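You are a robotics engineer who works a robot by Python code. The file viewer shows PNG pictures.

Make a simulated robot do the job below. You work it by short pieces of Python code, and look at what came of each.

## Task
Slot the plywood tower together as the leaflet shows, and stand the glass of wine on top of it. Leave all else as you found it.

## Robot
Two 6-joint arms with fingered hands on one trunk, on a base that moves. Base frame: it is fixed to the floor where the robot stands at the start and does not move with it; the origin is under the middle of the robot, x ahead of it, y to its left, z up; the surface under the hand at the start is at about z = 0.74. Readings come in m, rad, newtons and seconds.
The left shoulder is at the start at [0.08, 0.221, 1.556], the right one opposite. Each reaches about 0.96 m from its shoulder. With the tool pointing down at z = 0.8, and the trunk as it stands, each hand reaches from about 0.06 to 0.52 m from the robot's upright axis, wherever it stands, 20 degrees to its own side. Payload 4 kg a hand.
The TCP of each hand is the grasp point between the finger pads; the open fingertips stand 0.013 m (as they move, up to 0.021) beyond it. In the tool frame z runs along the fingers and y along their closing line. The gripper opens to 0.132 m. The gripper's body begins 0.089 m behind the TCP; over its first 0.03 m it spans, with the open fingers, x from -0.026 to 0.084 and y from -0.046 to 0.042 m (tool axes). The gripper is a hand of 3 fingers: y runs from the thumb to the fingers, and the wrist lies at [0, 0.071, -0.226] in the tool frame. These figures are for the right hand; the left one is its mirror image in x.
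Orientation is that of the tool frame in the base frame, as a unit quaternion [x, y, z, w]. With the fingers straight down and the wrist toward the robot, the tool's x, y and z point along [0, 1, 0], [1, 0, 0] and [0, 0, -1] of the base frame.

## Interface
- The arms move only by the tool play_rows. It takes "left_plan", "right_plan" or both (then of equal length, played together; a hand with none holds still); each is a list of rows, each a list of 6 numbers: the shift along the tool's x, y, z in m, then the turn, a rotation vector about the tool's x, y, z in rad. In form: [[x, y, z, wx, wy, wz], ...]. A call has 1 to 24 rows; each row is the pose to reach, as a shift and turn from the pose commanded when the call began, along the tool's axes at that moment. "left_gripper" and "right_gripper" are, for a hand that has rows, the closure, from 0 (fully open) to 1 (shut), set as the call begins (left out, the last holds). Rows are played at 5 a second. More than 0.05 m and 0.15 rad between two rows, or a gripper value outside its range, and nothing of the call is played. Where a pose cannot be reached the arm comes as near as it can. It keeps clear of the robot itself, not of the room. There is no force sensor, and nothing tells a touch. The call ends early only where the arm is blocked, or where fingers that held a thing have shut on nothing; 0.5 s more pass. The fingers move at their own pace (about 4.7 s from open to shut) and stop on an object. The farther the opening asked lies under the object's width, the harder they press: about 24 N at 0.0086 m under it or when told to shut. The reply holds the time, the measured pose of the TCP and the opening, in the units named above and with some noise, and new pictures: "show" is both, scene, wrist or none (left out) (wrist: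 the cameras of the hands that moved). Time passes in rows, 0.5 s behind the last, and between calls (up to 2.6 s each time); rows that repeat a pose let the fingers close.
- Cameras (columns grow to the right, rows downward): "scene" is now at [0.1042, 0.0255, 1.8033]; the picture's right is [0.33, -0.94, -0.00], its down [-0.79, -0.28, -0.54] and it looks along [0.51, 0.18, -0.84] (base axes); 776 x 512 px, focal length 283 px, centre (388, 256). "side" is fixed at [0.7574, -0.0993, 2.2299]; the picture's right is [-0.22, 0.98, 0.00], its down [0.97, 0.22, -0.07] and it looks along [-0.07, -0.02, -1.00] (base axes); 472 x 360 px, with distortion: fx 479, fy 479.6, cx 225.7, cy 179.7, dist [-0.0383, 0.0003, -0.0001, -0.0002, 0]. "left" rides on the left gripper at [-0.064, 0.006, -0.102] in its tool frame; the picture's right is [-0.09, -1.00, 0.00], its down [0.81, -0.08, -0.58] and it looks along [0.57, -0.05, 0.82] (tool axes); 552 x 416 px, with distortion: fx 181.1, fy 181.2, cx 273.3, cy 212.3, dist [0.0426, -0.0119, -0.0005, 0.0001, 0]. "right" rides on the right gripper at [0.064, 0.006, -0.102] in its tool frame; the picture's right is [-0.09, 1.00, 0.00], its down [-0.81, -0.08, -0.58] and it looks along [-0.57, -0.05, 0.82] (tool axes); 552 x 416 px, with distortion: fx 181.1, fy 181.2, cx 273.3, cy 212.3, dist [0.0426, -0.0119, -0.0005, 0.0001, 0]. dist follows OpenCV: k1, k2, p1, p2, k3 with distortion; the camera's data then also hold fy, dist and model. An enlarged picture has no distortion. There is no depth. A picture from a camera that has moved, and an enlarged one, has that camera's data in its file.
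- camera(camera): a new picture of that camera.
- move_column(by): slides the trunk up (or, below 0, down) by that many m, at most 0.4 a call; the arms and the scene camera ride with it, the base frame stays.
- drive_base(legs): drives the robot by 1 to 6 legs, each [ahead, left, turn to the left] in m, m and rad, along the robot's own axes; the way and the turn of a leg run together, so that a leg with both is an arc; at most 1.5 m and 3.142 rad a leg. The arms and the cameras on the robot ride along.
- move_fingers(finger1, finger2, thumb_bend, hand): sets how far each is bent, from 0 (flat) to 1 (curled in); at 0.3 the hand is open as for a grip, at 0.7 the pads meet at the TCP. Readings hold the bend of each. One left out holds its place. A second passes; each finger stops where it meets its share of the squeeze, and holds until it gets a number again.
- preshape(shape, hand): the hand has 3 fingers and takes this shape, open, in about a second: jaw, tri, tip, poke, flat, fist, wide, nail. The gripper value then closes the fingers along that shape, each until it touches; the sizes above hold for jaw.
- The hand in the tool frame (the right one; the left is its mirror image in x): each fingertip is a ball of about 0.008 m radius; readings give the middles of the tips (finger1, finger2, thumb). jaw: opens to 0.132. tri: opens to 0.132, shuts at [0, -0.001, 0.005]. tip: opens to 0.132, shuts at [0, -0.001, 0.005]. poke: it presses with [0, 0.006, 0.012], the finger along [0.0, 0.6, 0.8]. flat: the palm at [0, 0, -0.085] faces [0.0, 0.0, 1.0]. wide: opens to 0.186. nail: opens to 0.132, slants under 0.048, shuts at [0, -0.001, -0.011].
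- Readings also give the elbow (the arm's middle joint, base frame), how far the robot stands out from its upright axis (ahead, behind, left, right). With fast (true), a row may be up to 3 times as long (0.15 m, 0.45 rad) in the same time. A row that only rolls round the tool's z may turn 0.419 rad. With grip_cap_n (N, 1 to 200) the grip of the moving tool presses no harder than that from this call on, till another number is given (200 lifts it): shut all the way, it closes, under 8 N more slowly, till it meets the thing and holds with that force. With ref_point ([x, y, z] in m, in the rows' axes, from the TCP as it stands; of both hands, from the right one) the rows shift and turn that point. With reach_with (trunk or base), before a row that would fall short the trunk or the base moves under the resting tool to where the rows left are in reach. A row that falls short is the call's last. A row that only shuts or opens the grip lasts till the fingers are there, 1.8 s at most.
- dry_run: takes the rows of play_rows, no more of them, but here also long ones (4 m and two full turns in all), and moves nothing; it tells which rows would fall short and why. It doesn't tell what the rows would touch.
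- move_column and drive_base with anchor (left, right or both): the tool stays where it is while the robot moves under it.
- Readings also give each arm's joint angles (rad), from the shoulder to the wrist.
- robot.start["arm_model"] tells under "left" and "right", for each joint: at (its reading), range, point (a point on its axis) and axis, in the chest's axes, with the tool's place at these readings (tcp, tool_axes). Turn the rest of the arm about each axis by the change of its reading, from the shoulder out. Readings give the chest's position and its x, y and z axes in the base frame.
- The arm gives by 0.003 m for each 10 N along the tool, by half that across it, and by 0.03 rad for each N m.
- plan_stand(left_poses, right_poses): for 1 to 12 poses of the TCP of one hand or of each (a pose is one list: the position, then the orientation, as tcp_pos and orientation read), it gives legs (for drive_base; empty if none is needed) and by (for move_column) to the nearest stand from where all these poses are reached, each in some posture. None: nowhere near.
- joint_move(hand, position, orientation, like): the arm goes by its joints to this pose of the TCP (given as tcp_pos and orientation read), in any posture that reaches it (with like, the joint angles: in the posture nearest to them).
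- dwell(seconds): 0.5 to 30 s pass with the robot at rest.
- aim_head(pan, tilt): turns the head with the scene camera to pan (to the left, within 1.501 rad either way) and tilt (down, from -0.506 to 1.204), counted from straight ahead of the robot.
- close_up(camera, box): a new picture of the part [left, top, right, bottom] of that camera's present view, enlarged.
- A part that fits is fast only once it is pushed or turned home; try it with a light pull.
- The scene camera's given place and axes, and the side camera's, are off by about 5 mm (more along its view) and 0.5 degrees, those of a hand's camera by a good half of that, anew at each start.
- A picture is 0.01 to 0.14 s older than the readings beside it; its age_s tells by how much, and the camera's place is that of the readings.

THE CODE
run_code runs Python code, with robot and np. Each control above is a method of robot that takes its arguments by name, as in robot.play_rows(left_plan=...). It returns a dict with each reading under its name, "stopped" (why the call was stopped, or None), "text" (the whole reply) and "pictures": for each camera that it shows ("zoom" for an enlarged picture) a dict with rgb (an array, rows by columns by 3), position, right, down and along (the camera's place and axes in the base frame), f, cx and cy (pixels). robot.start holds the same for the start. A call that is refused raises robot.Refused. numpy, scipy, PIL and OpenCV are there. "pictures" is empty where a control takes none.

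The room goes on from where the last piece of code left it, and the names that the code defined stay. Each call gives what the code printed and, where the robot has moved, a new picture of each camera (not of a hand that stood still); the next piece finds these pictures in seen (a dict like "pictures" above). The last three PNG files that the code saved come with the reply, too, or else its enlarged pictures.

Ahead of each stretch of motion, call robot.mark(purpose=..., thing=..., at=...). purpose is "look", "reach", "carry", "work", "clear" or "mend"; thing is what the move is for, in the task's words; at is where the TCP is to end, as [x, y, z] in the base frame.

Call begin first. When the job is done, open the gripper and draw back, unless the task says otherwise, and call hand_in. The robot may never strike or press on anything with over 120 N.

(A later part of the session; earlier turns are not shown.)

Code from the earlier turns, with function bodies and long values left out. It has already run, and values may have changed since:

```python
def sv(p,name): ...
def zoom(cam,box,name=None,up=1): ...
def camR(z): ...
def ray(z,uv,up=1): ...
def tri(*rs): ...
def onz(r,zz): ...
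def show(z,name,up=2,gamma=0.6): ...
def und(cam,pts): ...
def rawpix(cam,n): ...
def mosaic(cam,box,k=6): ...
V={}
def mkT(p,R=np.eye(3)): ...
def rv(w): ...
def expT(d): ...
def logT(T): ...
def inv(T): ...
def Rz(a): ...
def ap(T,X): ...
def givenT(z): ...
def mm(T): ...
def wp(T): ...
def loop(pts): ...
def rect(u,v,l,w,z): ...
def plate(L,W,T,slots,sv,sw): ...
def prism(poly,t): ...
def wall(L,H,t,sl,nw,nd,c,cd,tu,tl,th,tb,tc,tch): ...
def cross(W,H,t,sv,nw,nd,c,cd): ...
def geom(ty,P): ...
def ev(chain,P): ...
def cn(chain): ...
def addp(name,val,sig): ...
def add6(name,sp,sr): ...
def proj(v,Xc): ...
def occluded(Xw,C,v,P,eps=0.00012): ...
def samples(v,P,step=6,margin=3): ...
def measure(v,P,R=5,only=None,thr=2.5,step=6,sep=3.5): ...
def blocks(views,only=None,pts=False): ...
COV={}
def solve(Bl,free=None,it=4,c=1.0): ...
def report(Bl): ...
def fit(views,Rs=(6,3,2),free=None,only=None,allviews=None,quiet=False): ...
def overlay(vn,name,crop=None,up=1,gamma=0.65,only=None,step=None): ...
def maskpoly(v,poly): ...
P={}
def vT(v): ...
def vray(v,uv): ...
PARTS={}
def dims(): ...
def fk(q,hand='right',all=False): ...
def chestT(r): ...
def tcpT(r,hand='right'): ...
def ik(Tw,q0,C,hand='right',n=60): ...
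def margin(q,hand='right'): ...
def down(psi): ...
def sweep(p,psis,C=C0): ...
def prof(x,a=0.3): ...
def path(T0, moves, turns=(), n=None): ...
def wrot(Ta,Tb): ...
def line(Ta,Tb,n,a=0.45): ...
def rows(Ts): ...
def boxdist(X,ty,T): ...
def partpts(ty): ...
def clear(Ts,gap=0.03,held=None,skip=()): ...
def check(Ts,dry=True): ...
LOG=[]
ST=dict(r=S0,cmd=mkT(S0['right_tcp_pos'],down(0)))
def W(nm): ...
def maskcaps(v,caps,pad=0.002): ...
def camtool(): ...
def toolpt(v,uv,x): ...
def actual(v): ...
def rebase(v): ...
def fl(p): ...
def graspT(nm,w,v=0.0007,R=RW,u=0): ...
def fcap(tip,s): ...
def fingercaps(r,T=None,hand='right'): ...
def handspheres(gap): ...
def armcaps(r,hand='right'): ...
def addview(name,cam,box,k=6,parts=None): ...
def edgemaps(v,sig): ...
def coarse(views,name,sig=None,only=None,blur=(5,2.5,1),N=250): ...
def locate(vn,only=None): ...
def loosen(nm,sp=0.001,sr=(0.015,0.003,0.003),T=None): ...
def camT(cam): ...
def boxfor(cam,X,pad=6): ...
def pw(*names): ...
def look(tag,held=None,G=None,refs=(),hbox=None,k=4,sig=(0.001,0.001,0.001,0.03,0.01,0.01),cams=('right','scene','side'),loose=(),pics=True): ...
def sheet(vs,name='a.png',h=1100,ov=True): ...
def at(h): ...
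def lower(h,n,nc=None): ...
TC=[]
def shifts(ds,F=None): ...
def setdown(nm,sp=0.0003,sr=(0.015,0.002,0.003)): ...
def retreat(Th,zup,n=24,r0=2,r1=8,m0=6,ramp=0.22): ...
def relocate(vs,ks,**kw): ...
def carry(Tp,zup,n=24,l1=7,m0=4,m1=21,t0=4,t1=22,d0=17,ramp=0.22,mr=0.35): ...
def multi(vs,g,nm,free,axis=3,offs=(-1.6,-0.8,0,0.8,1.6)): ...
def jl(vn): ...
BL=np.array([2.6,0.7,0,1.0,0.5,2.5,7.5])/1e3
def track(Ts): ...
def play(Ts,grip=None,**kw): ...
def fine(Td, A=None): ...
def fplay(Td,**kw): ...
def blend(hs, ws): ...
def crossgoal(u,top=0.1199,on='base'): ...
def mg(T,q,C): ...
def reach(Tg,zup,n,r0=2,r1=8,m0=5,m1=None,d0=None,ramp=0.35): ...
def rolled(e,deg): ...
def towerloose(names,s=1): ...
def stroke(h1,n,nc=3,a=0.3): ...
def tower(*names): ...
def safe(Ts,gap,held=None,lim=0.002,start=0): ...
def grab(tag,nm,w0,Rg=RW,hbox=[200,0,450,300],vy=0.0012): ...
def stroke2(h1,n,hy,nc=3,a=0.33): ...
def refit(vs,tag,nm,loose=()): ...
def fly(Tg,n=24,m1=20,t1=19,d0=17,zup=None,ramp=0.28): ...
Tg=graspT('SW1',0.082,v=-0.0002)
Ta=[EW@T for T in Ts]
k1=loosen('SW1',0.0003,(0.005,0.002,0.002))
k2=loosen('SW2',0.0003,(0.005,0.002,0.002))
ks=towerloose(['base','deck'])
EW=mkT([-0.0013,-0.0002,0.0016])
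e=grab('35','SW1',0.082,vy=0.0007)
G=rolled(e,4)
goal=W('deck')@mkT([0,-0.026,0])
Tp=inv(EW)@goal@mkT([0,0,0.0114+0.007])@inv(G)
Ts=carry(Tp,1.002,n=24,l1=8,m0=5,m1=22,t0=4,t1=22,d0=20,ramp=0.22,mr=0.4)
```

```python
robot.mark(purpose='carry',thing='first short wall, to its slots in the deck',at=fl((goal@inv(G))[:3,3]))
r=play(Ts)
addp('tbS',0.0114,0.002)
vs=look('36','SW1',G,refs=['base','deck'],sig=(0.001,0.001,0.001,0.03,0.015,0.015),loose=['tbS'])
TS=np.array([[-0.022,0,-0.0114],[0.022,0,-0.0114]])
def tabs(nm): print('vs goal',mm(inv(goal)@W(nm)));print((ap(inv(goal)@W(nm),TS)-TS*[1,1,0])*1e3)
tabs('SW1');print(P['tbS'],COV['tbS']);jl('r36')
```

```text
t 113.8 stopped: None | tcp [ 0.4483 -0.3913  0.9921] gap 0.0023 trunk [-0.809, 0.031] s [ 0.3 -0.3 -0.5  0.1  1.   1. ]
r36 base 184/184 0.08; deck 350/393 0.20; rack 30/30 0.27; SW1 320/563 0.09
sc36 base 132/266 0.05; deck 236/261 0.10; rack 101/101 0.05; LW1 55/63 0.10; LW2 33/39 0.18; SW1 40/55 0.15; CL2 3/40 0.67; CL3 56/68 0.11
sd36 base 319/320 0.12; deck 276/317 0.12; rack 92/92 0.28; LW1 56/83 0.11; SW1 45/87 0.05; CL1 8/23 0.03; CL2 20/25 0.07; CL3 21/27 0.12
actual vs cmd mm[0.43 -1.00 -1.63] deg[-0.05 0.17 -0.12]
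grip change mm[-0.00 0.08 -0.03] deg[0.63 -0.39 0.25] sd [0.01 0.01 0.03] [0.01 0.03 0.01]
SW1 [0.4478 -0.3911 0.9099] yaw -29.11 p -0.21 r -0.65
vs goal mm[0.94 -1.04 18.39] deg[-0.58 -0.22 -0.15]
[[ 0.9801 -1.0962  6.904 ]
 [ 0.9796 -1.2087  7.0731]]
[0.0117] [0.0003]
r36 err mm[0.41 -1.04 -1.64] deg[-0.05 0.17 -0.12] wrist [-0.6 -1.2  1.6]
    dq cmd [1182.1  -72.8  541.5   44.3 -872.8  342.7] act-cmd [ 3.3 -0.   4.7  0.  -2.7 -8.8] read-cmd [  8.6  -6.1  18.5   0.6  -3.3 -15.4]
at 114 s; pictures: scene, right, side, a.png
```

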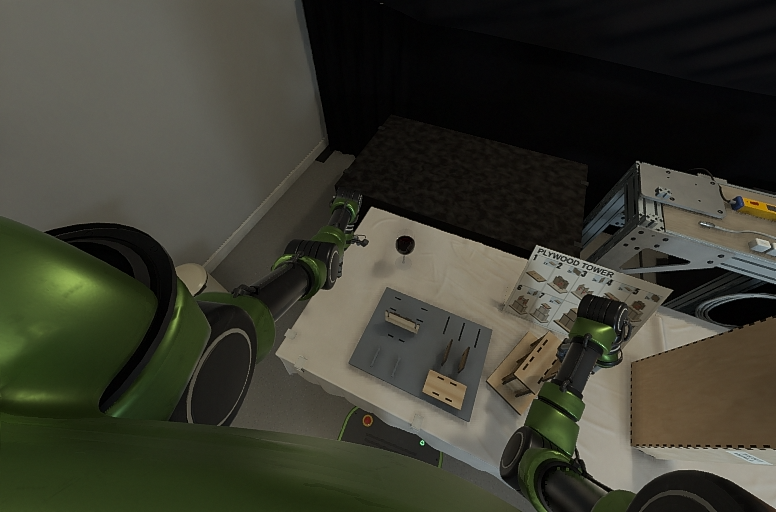

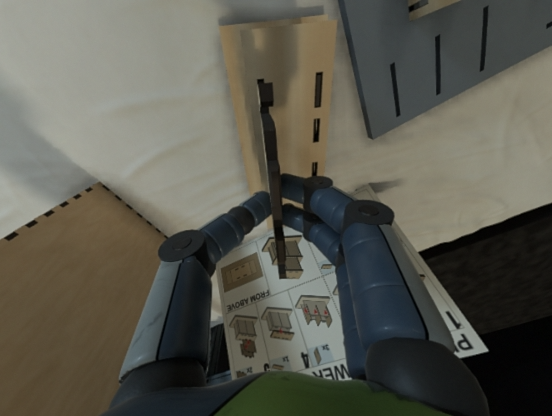

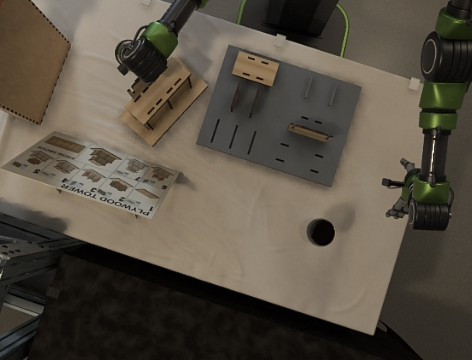

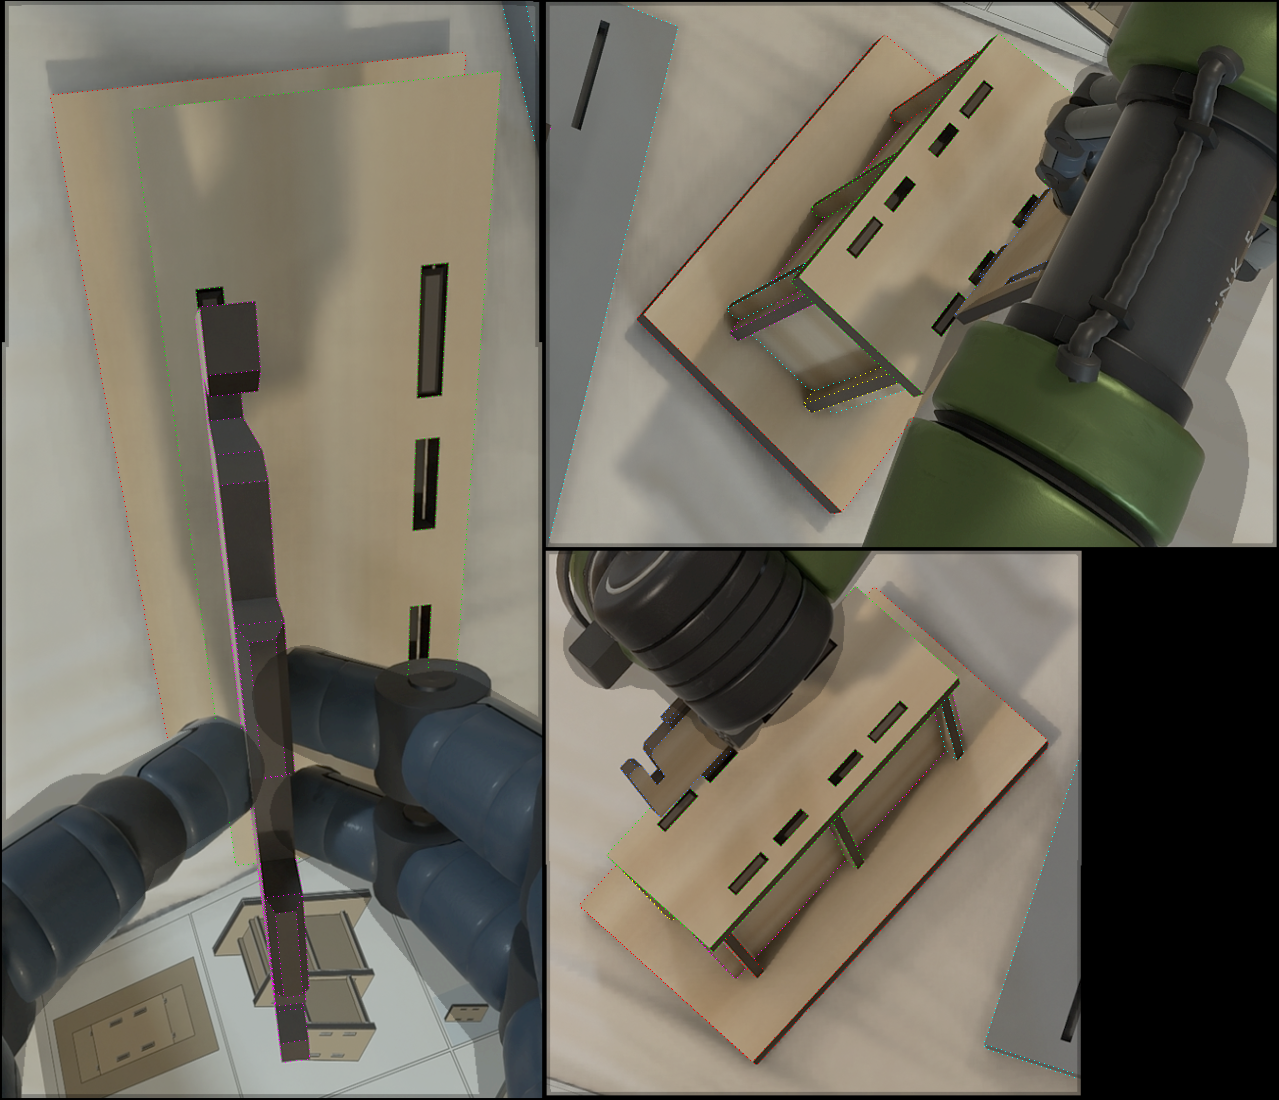

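```python
P['tbS'][:]=0.0114
r=fplay(blend([0.0172,0.0142,0.0124],[0.3,0.7,0.8]))
vs=look('37','SW1',ST['G'],refs=['base','deck'],sig=(0.0003,0.0003,0.0003,0.003,0.003,0.003),k=3)
tabs('SW1');jl('r37')
```

```text
t 115.1 stopped: None | tcp [ 0.4484 -0.3914  0.9843] gap 0.0022 trunk [-0.809, 0.031] s [ 0.3 -0.3 -0.5  0.1  1.   1. ]
r37 base 138/138 0.06; deck 259/294 0.13; rack 113/113 0.13; SW1 143/407 0.08
sc37 base 130/265 0.05; deck 230/254 0.11; rack 103/103 0.05; LW1 52/64 0.10; LW2 34/39 0.17; SW1 41/54 0.07; CL1 3/44 0.50; CL2 3/40 0.85; CL3 55/68 0.12; CS2 4/4 0.12
sd37 base 318/320 0.11; deck 274/307 0.09; rack 92/92 0.28; LW1 57/83 0.11; SW1 52/87 0.09; CL1 8/23 0.02; CL2 20/25 0.08; CL3 22/27 0.08
actual vs cmd mm[-0.22 -0.60 -0.54] deg[0.47 -0.27 0.09]
grip change mm[0.00 -0.06 0.03] deg[-0.10 0.04 0.03] sd [0.02 0.01 0.05] [0.03 0.04 0.01]
SW1 [0.4474 -0.3914 0.9044] yaw -29.13 p -0.26 r -0.56
vs goal mm[0.73 -1.42 12.85] deg[-0.48 -0.26 -0.16]
[[ 0.778  -1.4559  1.3536]
 [ 0.7774 -1.5795  1.5543]]
r37 err mm[0.16 -1.62 -2.19] deg[0.41 -0.11 -0.04] wrist [-0.6  0.2  1.7]
    dq cmd [  4.   -2.  -13.8  11.1  14.1   5.4] act-cmd [-0.  -1.3  6.4 -8.5 -2.6 -4.6] read-cmd [  4.6  -8.1  20.3  -8.5  -3.4 -10.9]
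at 115 s; pictures: scene, right, side, a.png
```

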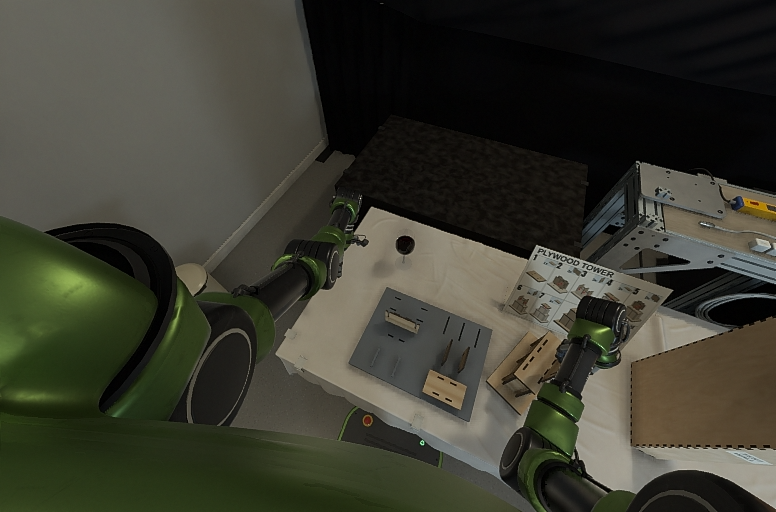

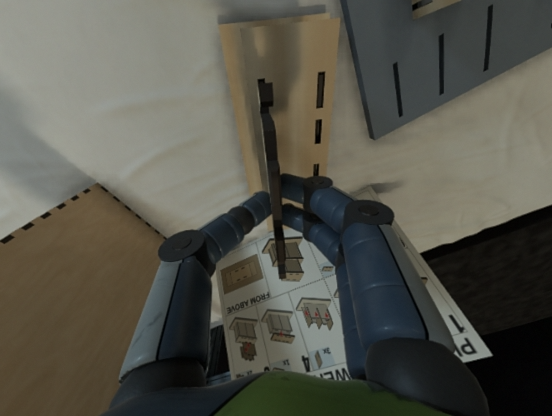

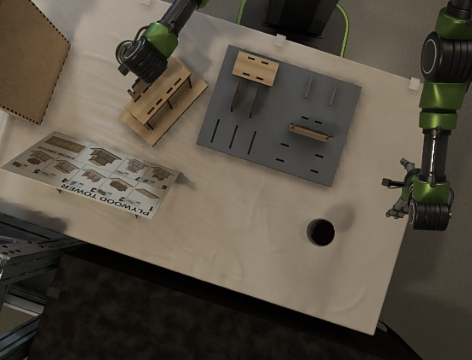

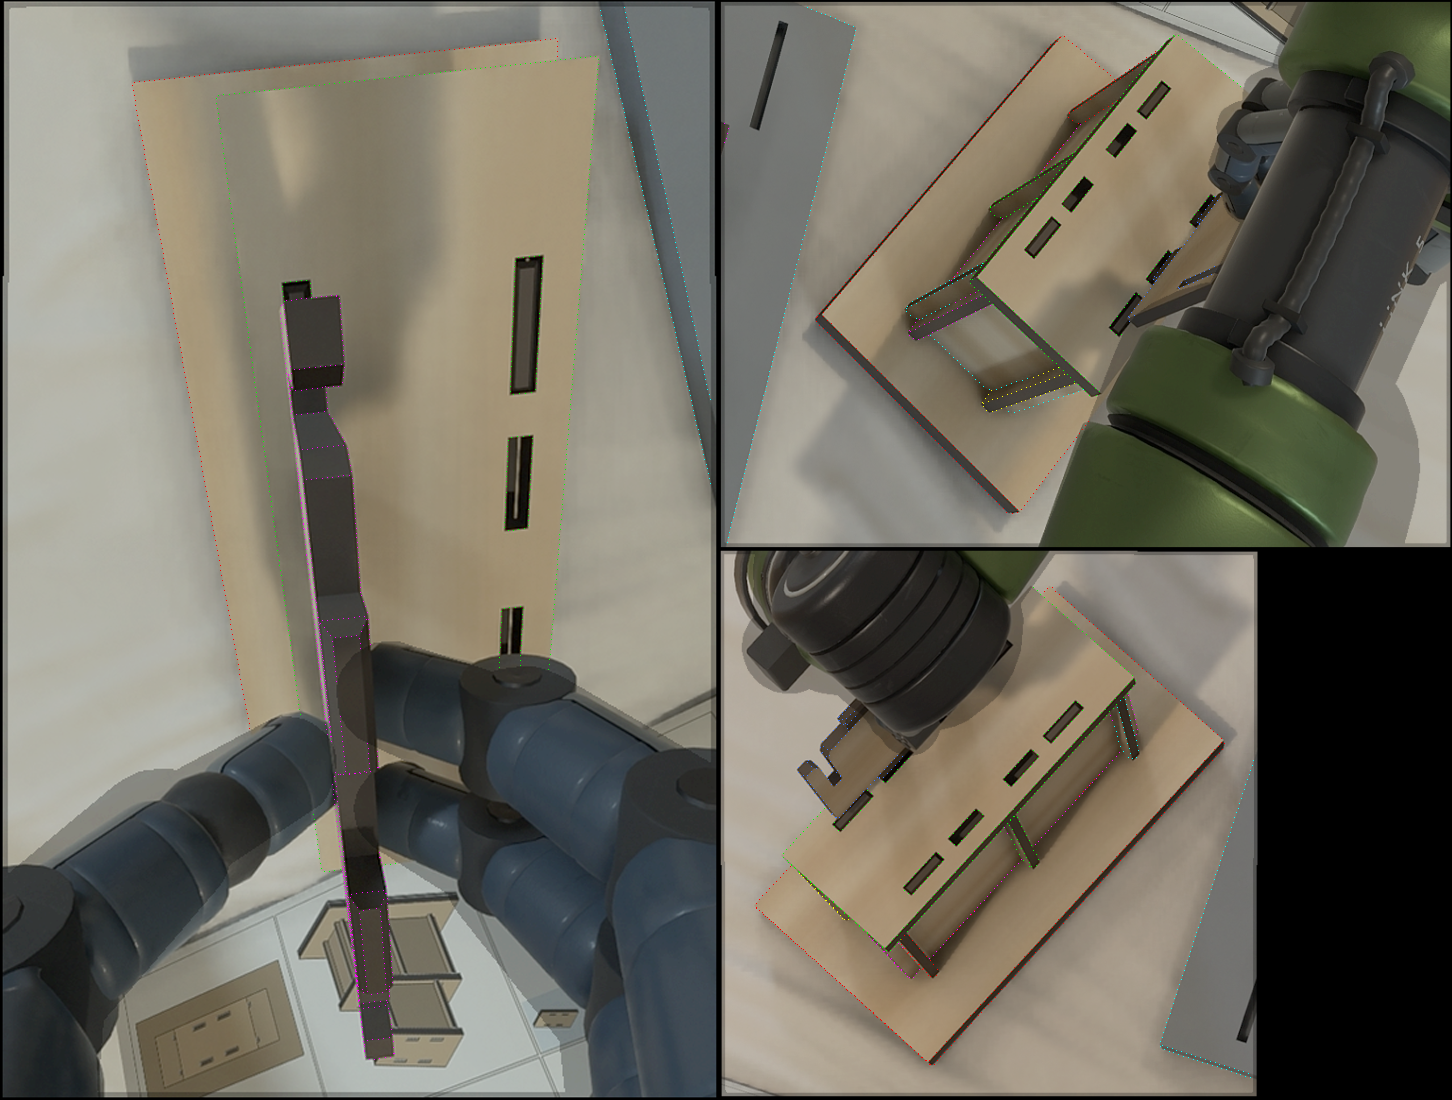

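```python
for n in ['r1','r2','r4','r5','r6','r8','r10','r11','r13','r15','r18','r20','r22','r24','r26','r27','r30','r31','r34','r36','r37']:
    r_=V[n]['r'];i=[k for k,l in enumerate(LOG) if l[1] is r_][0];Tc_=LOG[i][0] if i>=6 else TC[i];A=actual(V[n])
    print(n,wp(A),'|',wp(Tc_),'| dp',np.round((A-Tc_)[:3,3]*1e3,1),'dr',np.round(np.degrees(wrot(Tc_,A)),2))
```

```text
r1 [0.5651 0.0831 0.9236] yaw -95.02 p -0.23 r -179.92 | [0.5656 0.0823 0.9225] yaw -95.00 p 0.00 r -180.00 | dp [-0.4  0.8  1.1] dr [-0.24 -0.06 -0.02]
r2 [0.5631 0.0830 0.8629] yaw -95.08 p 0.15 r 179.83 | [0.5644 0.0828 0.8616] yaw -94.96 p 0.26 r 179.92 | dp [-1.3  0.2  1.2] dr [-0.1   0.1  -0.12]
r4 [0.5635 0.0824 1.0029] yaw -95.09 p 0.16 r 179.81 | [0.5646 0.0822 1.0016] yaw -94.96 p 0.26 r 179.92 | dp [-1.1  0.2  1.2] dr [-0.08  0.12 -0.13]
r5 [0.4490 -0.3921 0.8837] yaw 150.81 p 0.30 r 176.18 | [0.4497 -0.3908 0.8818] yaw 150.90 p 0.35 r 176.16 | dp [-0.7 -1.4  1.9] dr [ 0.01  0.05 -0.09]
r6 [0.4460 -0.3900 0.8728] yaw 150.82 p 0.30 r 176.18 | [0.4481 -0.3890 0.8711] yaw 150.72 p 0.64 r 176.13 | dp [-2.1 -1.   1.6] dr [0.13 0.33 0.1 ]
r8 [0.5136 0.0893 0.9154] yaw -95.02 p 0.07 r -179.89 | [0.5148 0.0887 0.9139] yaw -94.89 p 0.02 r -179.99 | dp [-1.2  0.6  1.5] dr [ 0.04 -0.1  -0.13]
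r10 [0.4709 -0.3448 0.8785] yaw 151.44 p -0.09 r 176.33 | [0.4729 -0.3433 0.8775] yaw 151.23 p 0.01 r 176.27 | dp [-1.9 -1.5  1. ] dr [-0.    0.11  0.2 ]
r11 [0.4727 -0.3435 0.8724] yaw 152.04 p -0.57 r 175.18 | [0.4737 -0.3432 0.8716] yaw 152.36 p -0.65 r 174.93 | dp [-1.  -0.3  0.9] dr [-0.26  0.04 -0.31]
r13 [0.5154 -0.1888 0.8568] yaw 175.11 p 0.05 r 180.00 | [0.5169 -0.1885 0.8547] yaw 175.01 p 0.03 r 180.00 | dp [-1.6 -0.2  2.1] dr [-0.   -0.02  0.11]
r15 [0.3851 -0.3261 1.0016] yaw -118.95 p 0.53 r 176.43 | [0.3862 -0.3252 0.9992] yaw -118.83 p 0.59 r 176.51 | dp [-1.  -0.9  2.4] dr [-0.02  0.1  -0.12]
r18 [0.5210 -0.1285 0.8563] yaw 174.96 p -0.16 r -179.84 | [0.5221 -0.1294 0.8547] yaw 174.98 p 0.01 r 179.96 | dp [-1.1  0.9  1.6] dr [-0.18  0.19 -0.02]
r20 [0.4595 -0.3670 0.9965] yaw -119.30 p -0.14 r 176.93 | [0.4612 -0.3671 0.9944] yaw -119.03 p -0.22 r 176.92 | dp [-1.7  0.1  2.1] dr [ 0.06 -0.05 -0.27]
r22 [0.5251 -0.0696 0.8566] yaw 175.01 p -0.02 r -179.88 | [0.5273 -0.0696 0.8550] yaw 175.06 p 0.12 r 179.88 | dp [-2.2  0.1  1.6] dr [-0.22  0.16 -0.06]
r24 [0.5381 -0.4113 0.9942] yaw -119.90 p -0.11 r 176.01 | [0.5390 -0.4104 0.9936] yaw -119.64 p 0.04 r 176.02 | dp [-0.9 -0.9  0.6] dr [-0.12  0.08 -0.26]
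r26 [0.3198 0.1051 0.8125] yaw -94.99 p 0.16 r 179.80 | [0.3213 0.1048 0.8102] yaw -95.01 p 0.02 r 179.99 | dp [-1.5  0.3  2.3] dr [0.15 0.18 0.02]
r27 [0.3191 0.1046 0.7813] yaw -94.94 p -0.26 r 179.97 | [0.3212 0.1039 0.7796] yaw -94.98 p -0.10 r -179.86 | dp [-2.1  0.7  1.7] dr [-0.14  0.18  0.04]
r30 [0.4590 -0.3670 0.9100] yaw 151.20 p -0.18 r 179.51 | [0.4608 -0.3678 0.9080] yaw 151.09 p -0.26 r 179.40 | dp [-1.8  0.9  2.1] dr [-0.14 -0.01  0.11]
r31 [0.4603 -0.3695 0.9017] yaw 151.22 p -0.18 r 179.46 | [0.4613 -0.3692 0.8999] yaw 150.98 p -0.31 r 179.22 | dp [-1.  -0.3  1.7] dr [-0.27 -0.    0.24]
r34 [0.4174 0.0969 0.8426] yaw -94.91 p -0.12 r -179.89 | [0.4171 0.0962 0.8412] yaw -94.99 p 0.01 r -179.97 | dp [0.3 0.8 1.5] dr [-0.14 -0.07  0.09]
r36 [0.4477 -0.3911 0.9905] yaw 151.32 p -0.49 r 176.03 | [0.4486 -0.3903 0.9889] yaw 151.19 p -0.33 r 176.08 | dp [-0.9 -0.8  1.6] dr [0.12 0.11 0.13]
r37 [0.4472 -0.3913 0.9850] yaw 151.34 p -0.40 r 176.03 | [0.4482 -0.3898 0.9829] yaw 151.31 p -0.51 r 175.62 | dp [-1.  -1.5  2.1] dr [-0.42  0.1   0.03]
at 115 s; pictures: none, as the robot has not moved
```

```python
def seat(nm,pt,k=0.9,over=0.002):
    T=inv(goal)@W(nm);e=ap(T,np.array(pt))-np.array(pt);h=T[2,3];ex,ey=-k*e[0],-k*e[1];ST['cmd']=ST['A'].copy()
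    hs=[h-0.0003,0.0112,0.009,0.0055,0.002,-over/2,-over]
    return shifts([[ex,ey,x-h] for x in hs],goal)
Ts=seat('SW1',[0,0,-0.0114])
robot.mark(purpose='work',thing='first short wall, pressed into the deck',at=fl(Ts[-1][:3,3]))
r=play(Ts)
kd=loosen('deck',[0.0005,0.001,0.0001],[0.0005,0.0005,0.002]);ks=towerloose(['base'])
vs=look('38','SW1',ST['G'],refs=['base','deck'],sig=(0.0005,0.0005,0.001,0.01,0.01,0.005),loose=[kd]+ks)
goal=W('deck')@mkT([0,-0.026,0]);tabs('SW1');tower('deck')
```

```text
t 117.0 stopped: None | tcp [ 0.4473 -0.3893  0.9741] gap 0.0023 trunk [-0.809, 0.031] s [-0.3 -0.3 -0.5  0.1  1.   1. ]
r38 base 190/190 0.09; deck 383/468 0.22; rack 67/67 0.28; SW1 265/535 0.08
sc38 base 126/261 0.04; deck 222/246 0.12; rack 102/102 0.07; LW1 52/64 0.06; LW2 35/39 0.22; SW1 42/47 0.11; CL2 3/40 0.29; CL3 55/68 0.13; CS2 11/13 0.06
sd38 base 319/320 0.10; deck 269/303 0.11; rack 92/92 0.26; LW1 58/83 0.14; SW1 47/79 0.19; CL1 8/23 0.08; CL2 21/25 0.14; CL3 23/27 0.05
actual vs cmd mm[0.50 0.62 -1.87] deg[-0.19 0.06 -0.01]
grip change mm[-0.11 0.03 -0.25] deg[0.35 0.07 -0.13] sd [0.01 0.01 0.03] [0.02 0.03 0.01]
SW1 [0.4471 -0.3894 0.8917] yaw -28.98 p -0.14 r -0.72
vs goal mm[-0.42 0.23 0.16] deg[-0.65 -0.14 -0.00]
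[[ -0.3962   0.1011 -11.29  ]
 [ -0.3963   0.0994 -11.1812]]
  deck [-0.0002 0.0004 0.1320] yaw 0.02 p 0.03 r -0.06
at 117 s; pictures: scene, right, side, a.png
```

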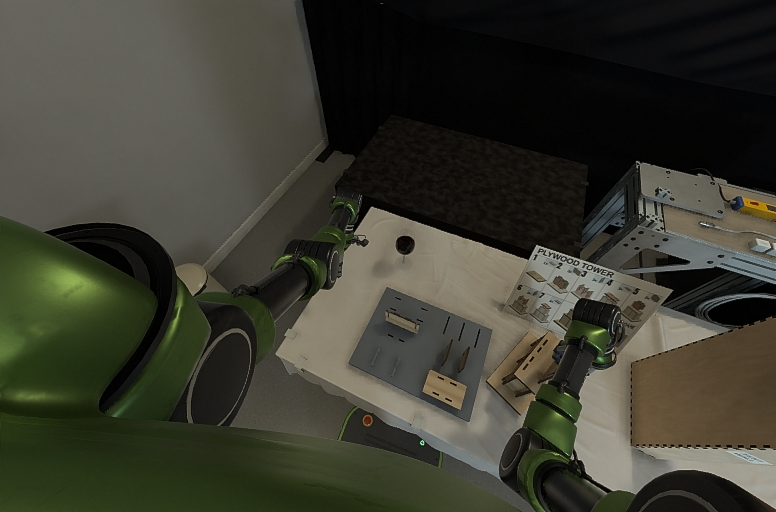

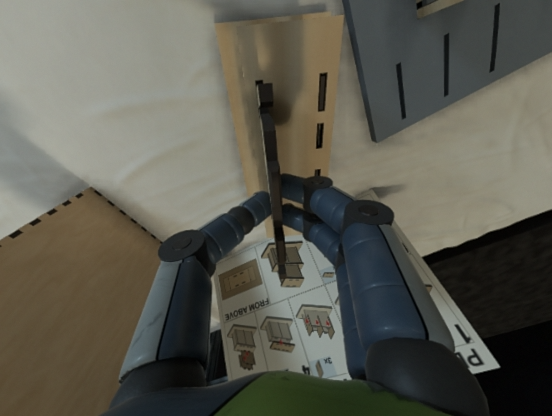

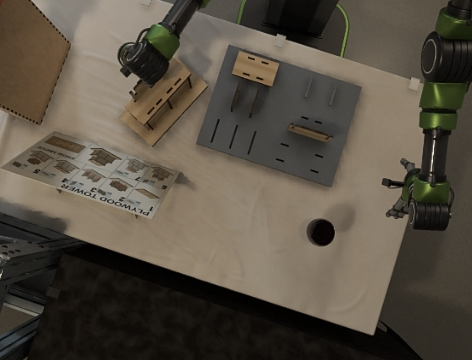

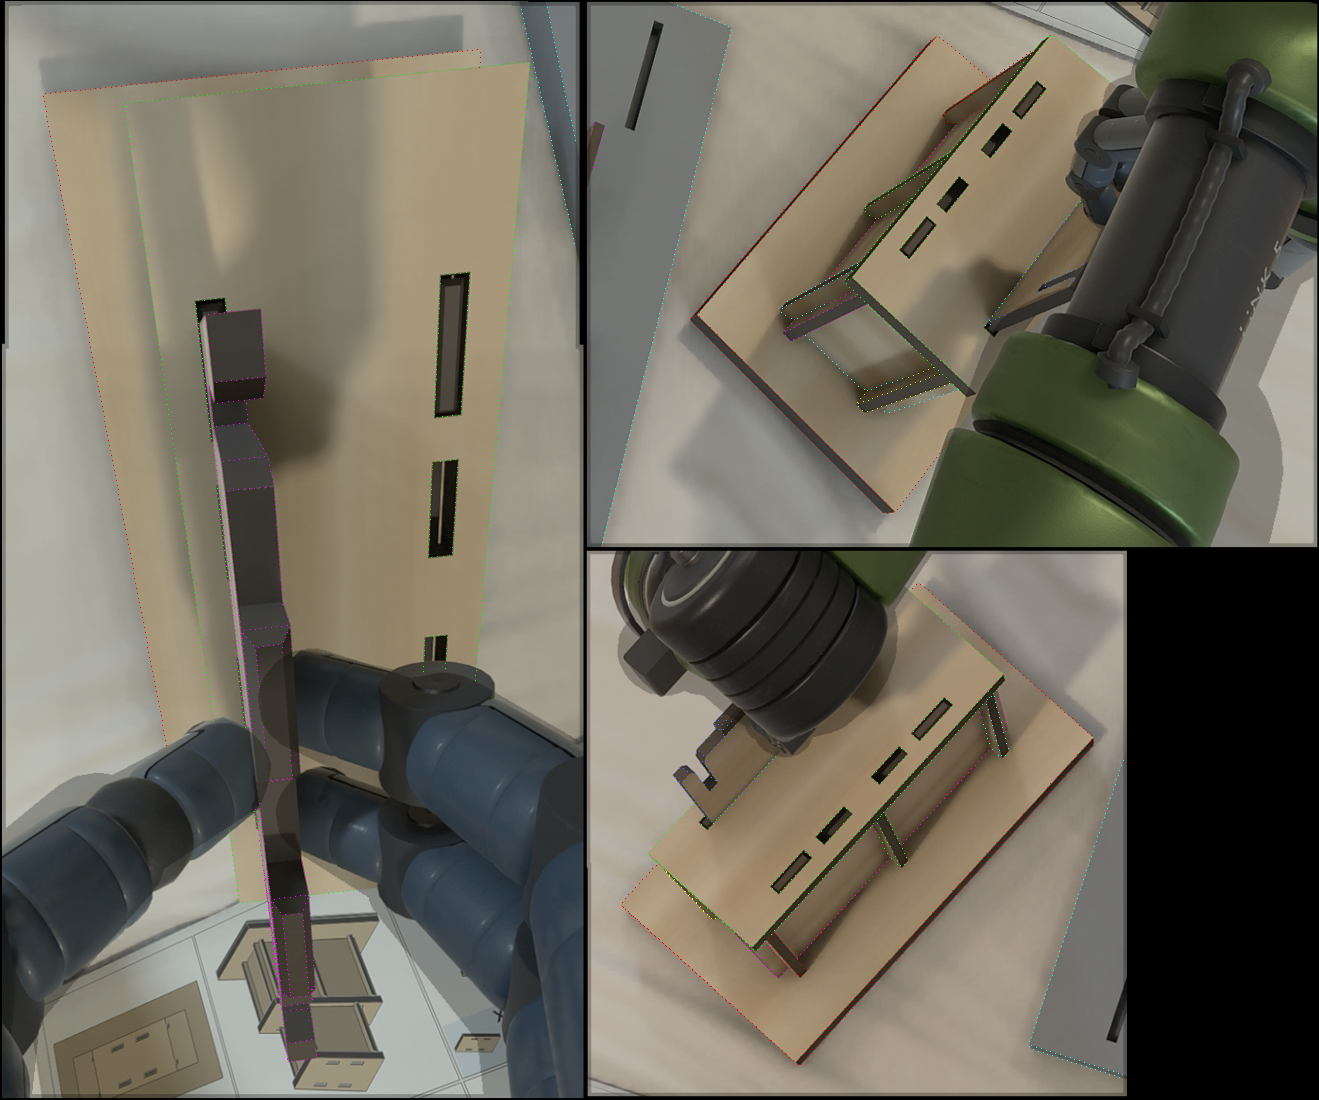

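```python
loosen('SW1',0.0003,(0.01,0.002,0.003),T=W('deck')@mkT([-0.0003,-0.0259,0]))
Tg=graspT('SW2',0.082,v=-0.0005);Th=mkT([0,0,0.045])@Tg
ST['cmd']=ST['true'].copy();T0=ST['cmd'];Tt=inv(EW)@Th;d=(Tt-T0)[:3,3];up=1.02-T0[2,3]
Ts=path(T0,[([0,0,0.002],0,2),([0,0,up-0.002],2,7),([d[0],d[1],0],5,24,0.4),([0,0,d[2]-up],12,24,0.5)],[(wrot(T0,Tt),5,24,0.27)])
check(Ts,False);Ta=[EW@T for T in Ts];clear(Ta,0.02);safe(Ta,0.02,start=4,lim=0.003)
robot.mark(purpose='reach',thing='second short wall',at=fl(Tg[:3,3]))
r=play(Ts,0.845)
vs=look('39',refs=['SW2','base','SW1'],hbox=[100,0,450,300],loose=[PARTS['SW1'][1][1]]+towerloose(['base','deck']),k=3)
print('hand vs hover',mm(inv(Th)@ST['A']));tower('deck','SW1')
assert np.abs(logT(inv(Th)@ST['A'])[:3]).max()<0.004
ST['cmd']=ST['A'].copy();r=play(line(ST['cmd'],mkT(Tg[:3,3],ST['cmd'][:3,:3]),5))
vs=look('40',hbox=[100,0,450,300],refs=['SW2'],cams=('right',),k=3,pics=False);print('hand vs grasp',mm(inv(Tg)@ST['A']))
```

```text
margins [0.19 0.19 0.18 0.15 0.11 0.08 0.09 0.11 0.15 0.18 0.22 0.24 0.26 0.29 0.34 0.4  0.48 0.58 0.69 0.81 0.9  0.96 0.96 0.96] qend [-0.79  0.22  0.    1.2  -0.62 -1.02 -2.04] max step [0.046 0.143]
clear: hand-SW1 6.8@0, hand-SW2 17.5@23
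t 122.8 stopped: None | tcp [0.4667 0.091  0.8884] gap 0.0195 trunk [-0.809, 0.031] s [-0.3  0.3 -0.5  0.1  1.  -1. ]
r39 rack 178/181 0.06; SW2 109/325 0.11
sc39 base 155/288 0.06; deck 260/284 0.11; roof 5/8 0.15; rack 236/241 0.06; LW1 54/64 0.09; LW2 33/39 0.30; SW1 174/219 0.07; CL1 3/44 0.79; CL2 4/40 0.40; CL3 56/68 0.14; CS1 38/46 0.07; CS2 55/61 0.07
sd39 base 319/320 0.11; deck 298/330 0.11; roof 247/248 0.10; rack 215/215 0.08; LW1 57/83 0.15; LW2 3/23 0.21; SW1 161/226 0.07; SW2 90/120 0.09; CL1 9/23 0.09; CL2 19/25 0.11; CL3 22/27 0.04; CS1 45/74 0.11; CS2 65/74 0.13
actual vs cmd mm[0.44 0.14 -1.96] deg[0.14 0.09 0.24]
hand vs hover mm[0.12 -1.13 -0.36] deg[0.14 0.09 0.24]
  deck [-0.0002 0.0003 0.1320] yaw 0.02 p 0.01 r 0.00
  SW1 [-0.0005 -0.0255 0.1320] yaw 0.00 p -0.01 r 0.07
t 124.1 stopped: None | tcp [0.464  0.0912 0.8423] gap 0.0195 trunk [-0.809, 0.031] s [-0.3  0.3 -0.5 -0.1  1.   1. ]
r40 rack 139/140 0.04; SW2 272/449 0.10
actual vs cmd mm[0.47 1.12 1.03] deg[-0.01 0.04 0.04]
hand vs grasp mm[0.47 1.12 1.03] deg[0.13 0.13 0.28]
at 124 s; pictures: scene, right, side, a.png
```

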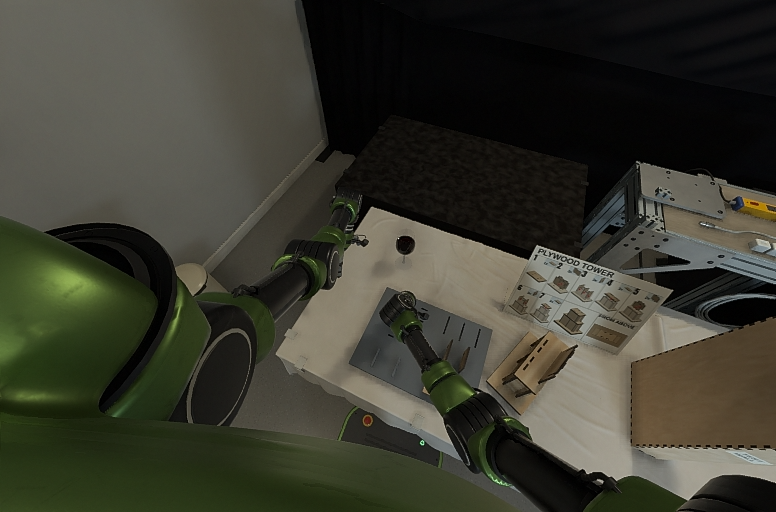

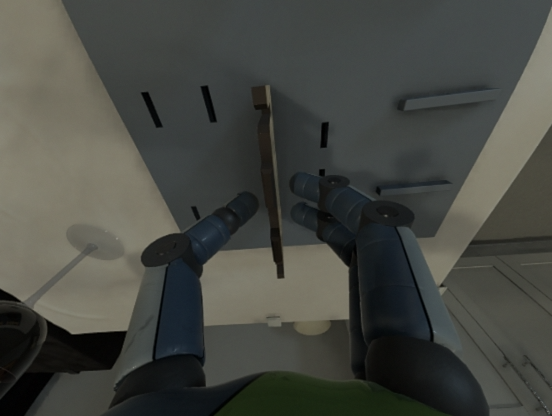

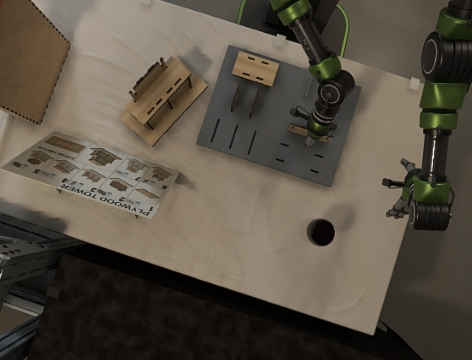

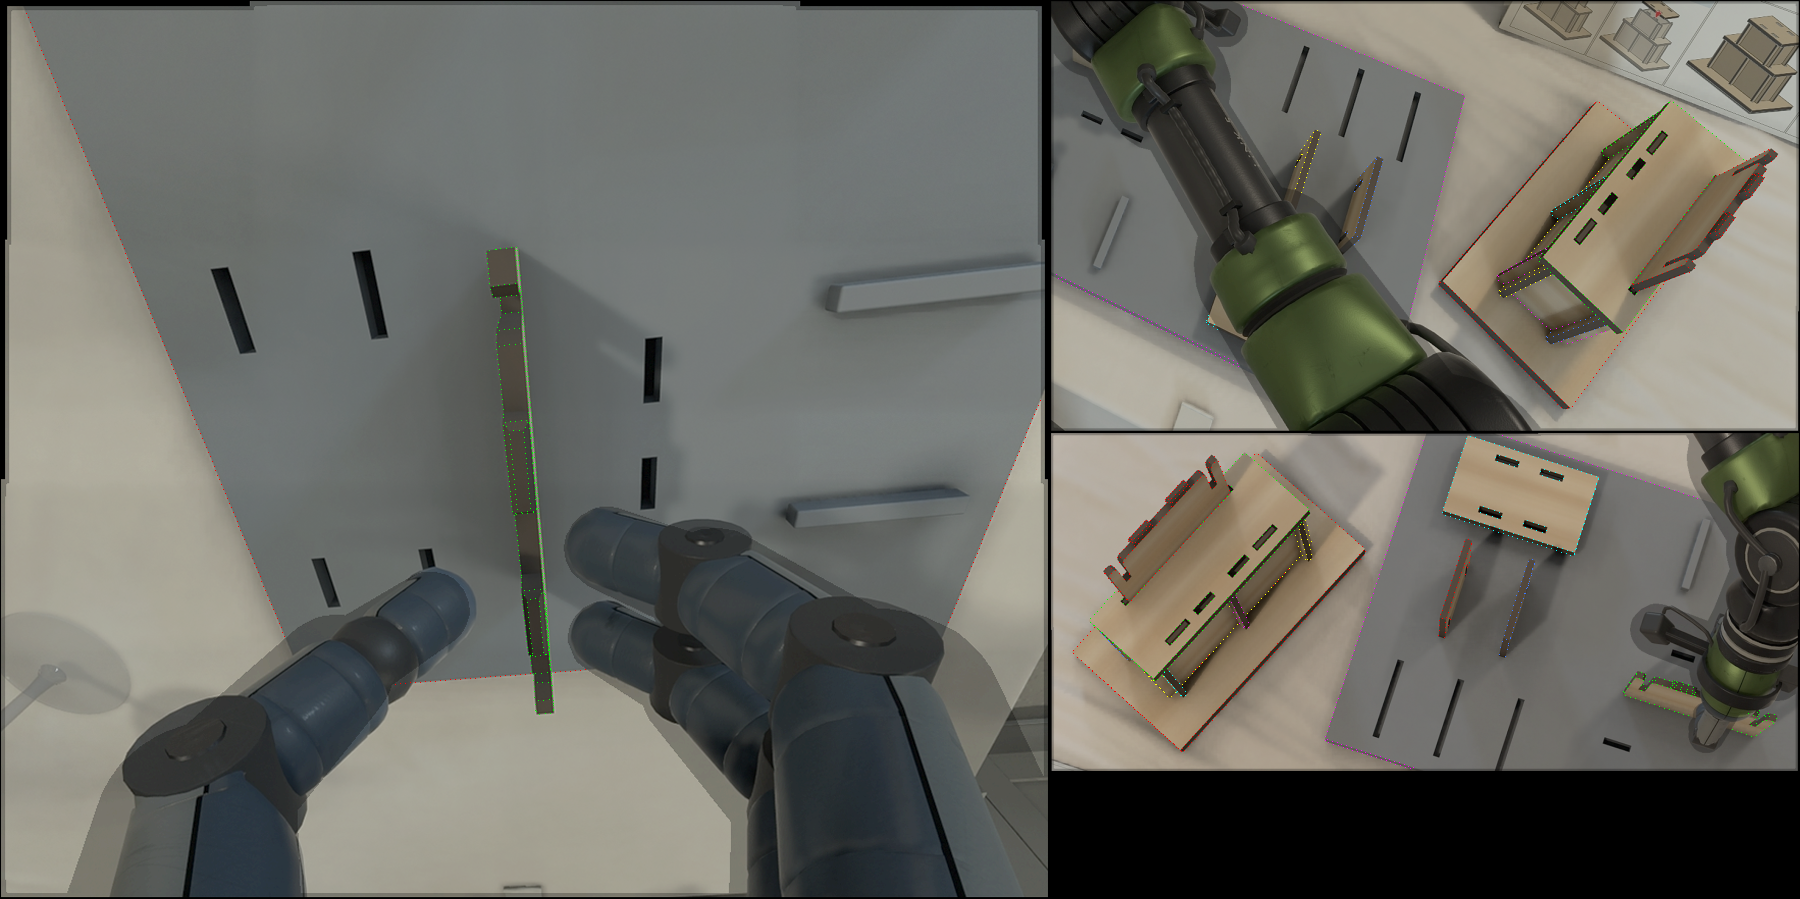

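```python
e=grab('41','SW2',0.082,vy=0.0002)
assert np.abs(e[:3]).max()<0.0035 and np.abs(e[3:]).max()<0.04
G=rolled(e,4.5);goal=W('deck')@mkT([0,0.026,0])
ST['cmd']=ST['true'].copy();Tp=inv(EW)@goal@mkT([0,0,0.0114+0.006])@inv(G)
Ts=carry(Tp,1.0,n=24,l1=8,m0=5,m1=23,t0=3,t1=21,d0=20,ramp=0.22,mr=0.45);check(Ts);Ta=[EW@T for T in Ts];clear(Ta[1:],0.002,('SW2',G));safe(Ta,0.002,('SW2',G),0.004,3)
robot.mark(purpose='carry',thing='second short wall, to its slots in the deck',at=fl((goal@inv(G))[:3,3]))
r=play(Ts)
vs=look('42','SW2',G,refs=['base','deck','SW1'],sig=(0.001,0.001,0.001,0.03,0.015,0.015))
tabs('SW2');jl('r42')
```

```text
t 125.8 stopped: None | tcp [0.4638 0.0912 0.8422] gap 0.0024 trunk [-0.809, 0.031] s [-0.3  0.3 -0.5 -0.1  1.   1. ]
[[0.0114, 0.0092, 0.0052], [-0.0119, 0.0088, 0.0052], [0.0002, -0.0084, 0.0033]]
r41 rack 75/76 0.03; SW2 288/356 0.11
actual vs cmd mm[-0.13 0.28 0.27] deg[-0.06 0.02 -0.03]
grip change mm[0.10 2.18 -1.37] deg[1.71 0.13 0.00] sd [0.01 0.01 0.03] [0.03 0.03 0.01]
SW2 [0.4648 0.0916 0.7618] yaw 85.02 p 0.15 r -1.62
in hand mm[-0.37 1.59 -2.41] deg[1.57 -0.00 -0.28]
margins [0.99 1.03 0.96 0.88 0.76 0.64 0.54 0.46 0.39 0.32 0.26 0.21 0.18 0.15 0.13 0.11 0.08 0.06 0.04 0.04 0.05 0.07 0.09 0.09] qend [ 0.18  0.12  0.    1.64 -0.63 -1.92 -1.42] max step [0.044 0.142]
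dry: every row is in reach
right fingertips at the last pose, as now bent (base frame): [[0.465, -0.331, 0.984], [0.486, -0.343, 0.984], [0.468, -0.352, 0.985]]
clear: SW2-rack 5.4@0, SW2-deck 6.1@22, SW2-LW1 14.0@22, SW2-CL2 20.5@22, hand-SW1 15.0@22, SW2-CL1 36.5@22, SW2-CL3 35.7@22
t 131.4 stopped: None | tcp [ 0.4716 -0.3472  0.9893] gap 0.0023 trunk [-0.809, 0.031] s [ 0.3 -0.3 -0.5  0.1  1.   1. ]
r42 base 174/174 0.19; deck 256/281 0.20; rack 7/7 0.07; SW1 335/479 0.10; SW2 300/576 0.12
sc42 base 109/240 0.04; deck 128/141 0.11; rack 108/108 0.05; LW1 54/64 0.09; LW2 17/22 0.08; SW2 62/95 0.09; CL1 3/30 0.57; CL2 3/40 0.47; CL3 47/59 0.11; CS2 9/9 0.09
sd42 base 301/302 0.10; deck 159/201 0.13; rack 92/92 0.26; LW1 58/83 0.13; LW2 3/23 0.20; SW1 31/59 0.08; SW2 47/91 0.08; CL1 8/23 0.07; CL2 21/25 0.15; CL3 22/27 0.06
actual vs cmd mm[0.39 -2.13 -2.53] deg[-0.06 0.02 -0.03]
grip change mm[-0.00 -0.14 -0.05] deg[0.20 -0.10 0.01] sd [0.01 0.01 0.03] [0.01 0.02 0.01]
SW2 [0.4723 -0.3463 0.9097] yaw -28.97 p -0.09 r -0.15
vs goal mm[0.75 -1.86 18.20] deg[-0.14 -0.08 0.01]
[[ 0.7658 -1.8912  6.7685]
 [ 0.7657 -1.8851  6.8284]]
r42 err mm[-0.10 -2.93 -2.78] deg[-0.06 0.02 -0.03] wrist [-1.4 -2.9  3.1]
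    dq cmd [  974.4  -141.3   634.7    55.9 -1012.9   515.8] act-cmd [  7.7  -2.   10.   -1.3  -1.9 -11.7] read-cmd [ 12.7  -9.1  24.1  -2.3  -3.9 -18.3]
at 131 s; pictures: scene, right, side, a.png
```

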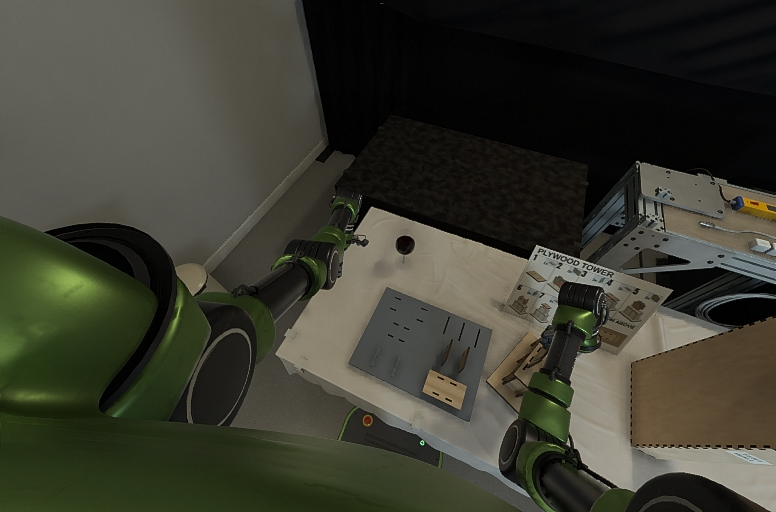

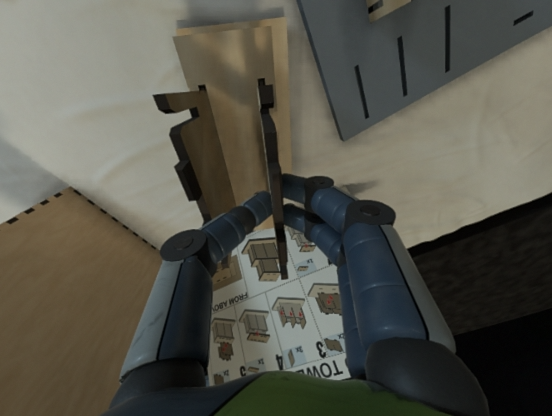

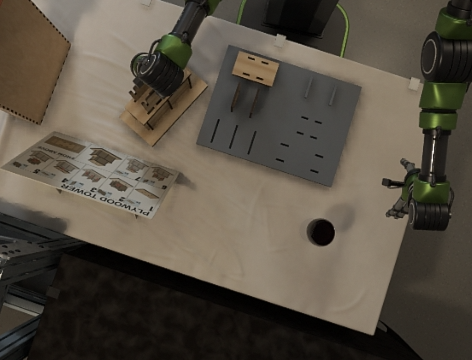

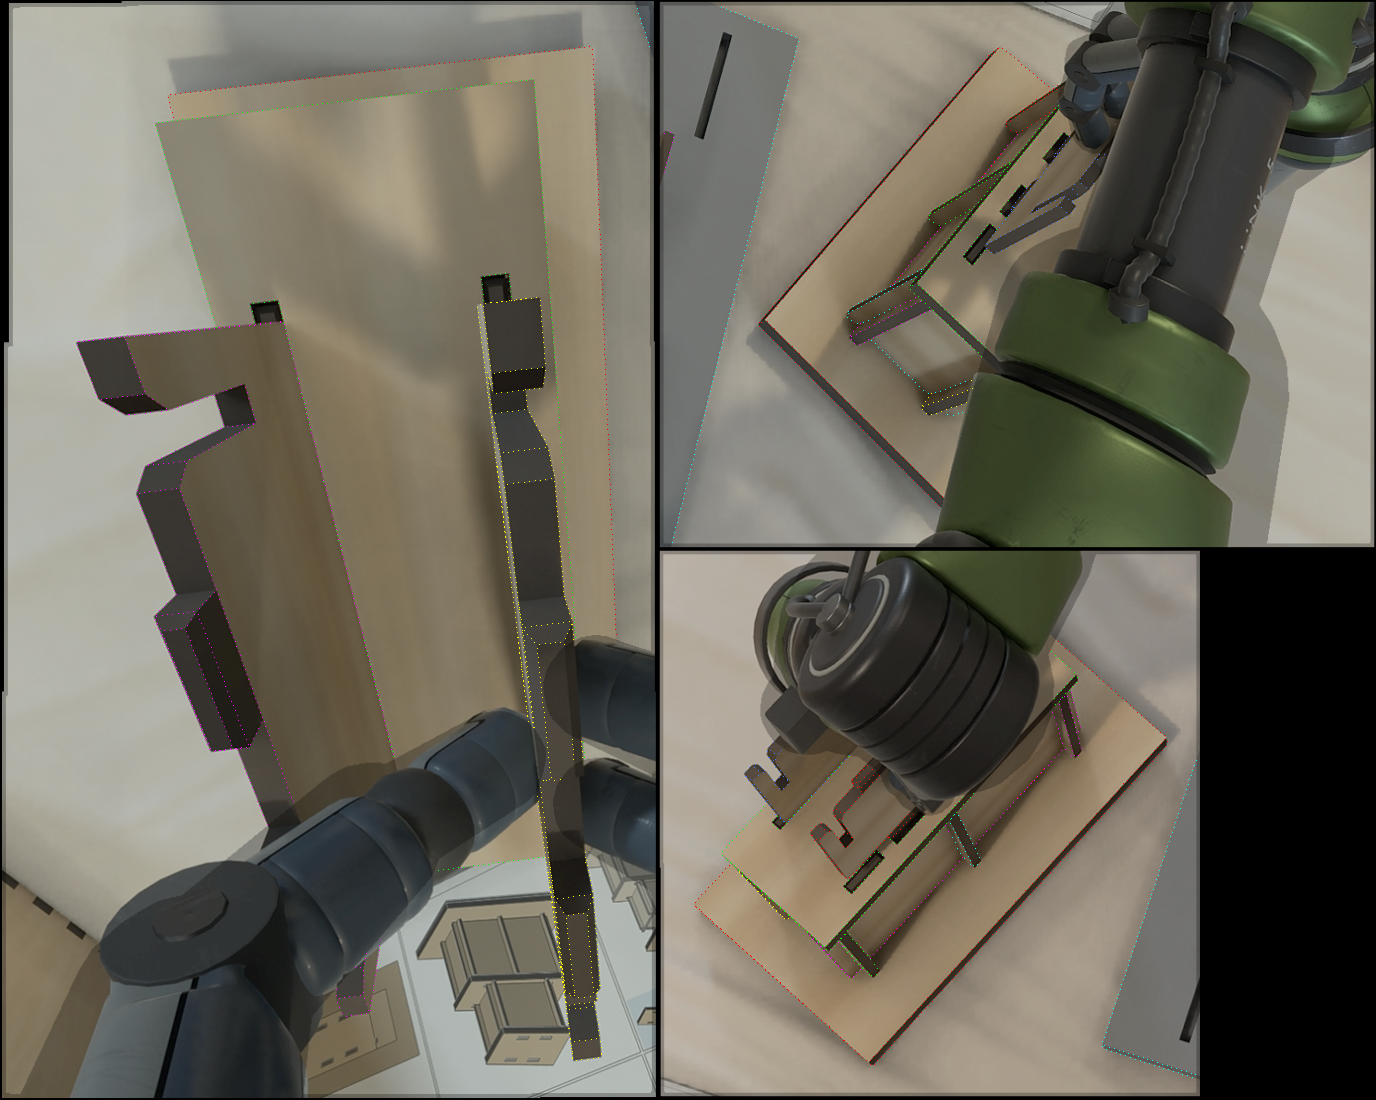

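```python
ST['cmd']=ST['A'].copy()
r=play(shifts([[-0.0001,0.0003,-0.001],[-0.0003,0.001,-0.0036],[-0.0003,0.0011,-0.005]],goal))
vs=look('43','SW2',ST['G'],refs=['base','deck','SW1'],sig=(0.0003,0.0003,0.0003,0.003,0.003,0.003))
tabs('SW2');jl('r43')
```

```text
t 132.4 stopped: None | tcp [ 0.4702 -0.3445  0.9862] gap 0.0023 trunk [-0.809, 0.031] s [-0.3 -0.3 -0.5  0.1  1.   1. ]
r43 base 175/175 0.22; deck 269/284 0.27; rack 14/14 0.05; SW1 459/508 0.13; SW2 339/575 0.09
sc43 base 106/237 0.04; deck 104/121 0.11; rack 107/107 0.06; LW1 51/64 0.07; LW2 14/18 0.08; SW2 57/95 0.09; CL2 3/40 0.49; CL3 44/57 0.13; CS2 9/9 0.09
sd43 base 299/300 0.10; deck 146/178 0.14; rack 92/92 0.26; LW1 56/81 0.13; LW2 3/23 0.22; SW1 33/61 0.08; SW2 58/92 0.15; CL1 8/23 0.06; CL2 20/25 0.14; CL3 20/23 0.06
actual vs cmd mm[1.05 1.97 0.56] deg[-0.01 -0.03 -0.04]
grip change mm[0.00 -0.02 0.02] deg[0.04 0.01 0.01] sd [0.01 0.01 0.03] [0.01 0.02 0.01]
SW2 [0.4726 -0.3430 0.9042] yaw -28.93 p -0.11 r -0.18
vs goal mm[-0.56 1.20 12.78] deg[-0.16 -0.10 0.04]
[[-0.5426  1.1553  1.3374]
 [-0.5427  1.186   1.414 ]]
r43 err mm[0.95 -0.96 -2.22] deg[-0.08 -0.01 -0.07] wrist [-1.6 -0.6  2.7]
    dq cmd [ -2.7  -0.8 -13.5   3.3  10.1  11.1] act-cmd [ 2.4 -3.6 10.9 -0.5 -3.4 -6.9] read-cmd [  6.3 -10.3  23.6  -1.6  -6.1 -13.5]
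at 132 s; pictures: scene, right, side, a.png
```

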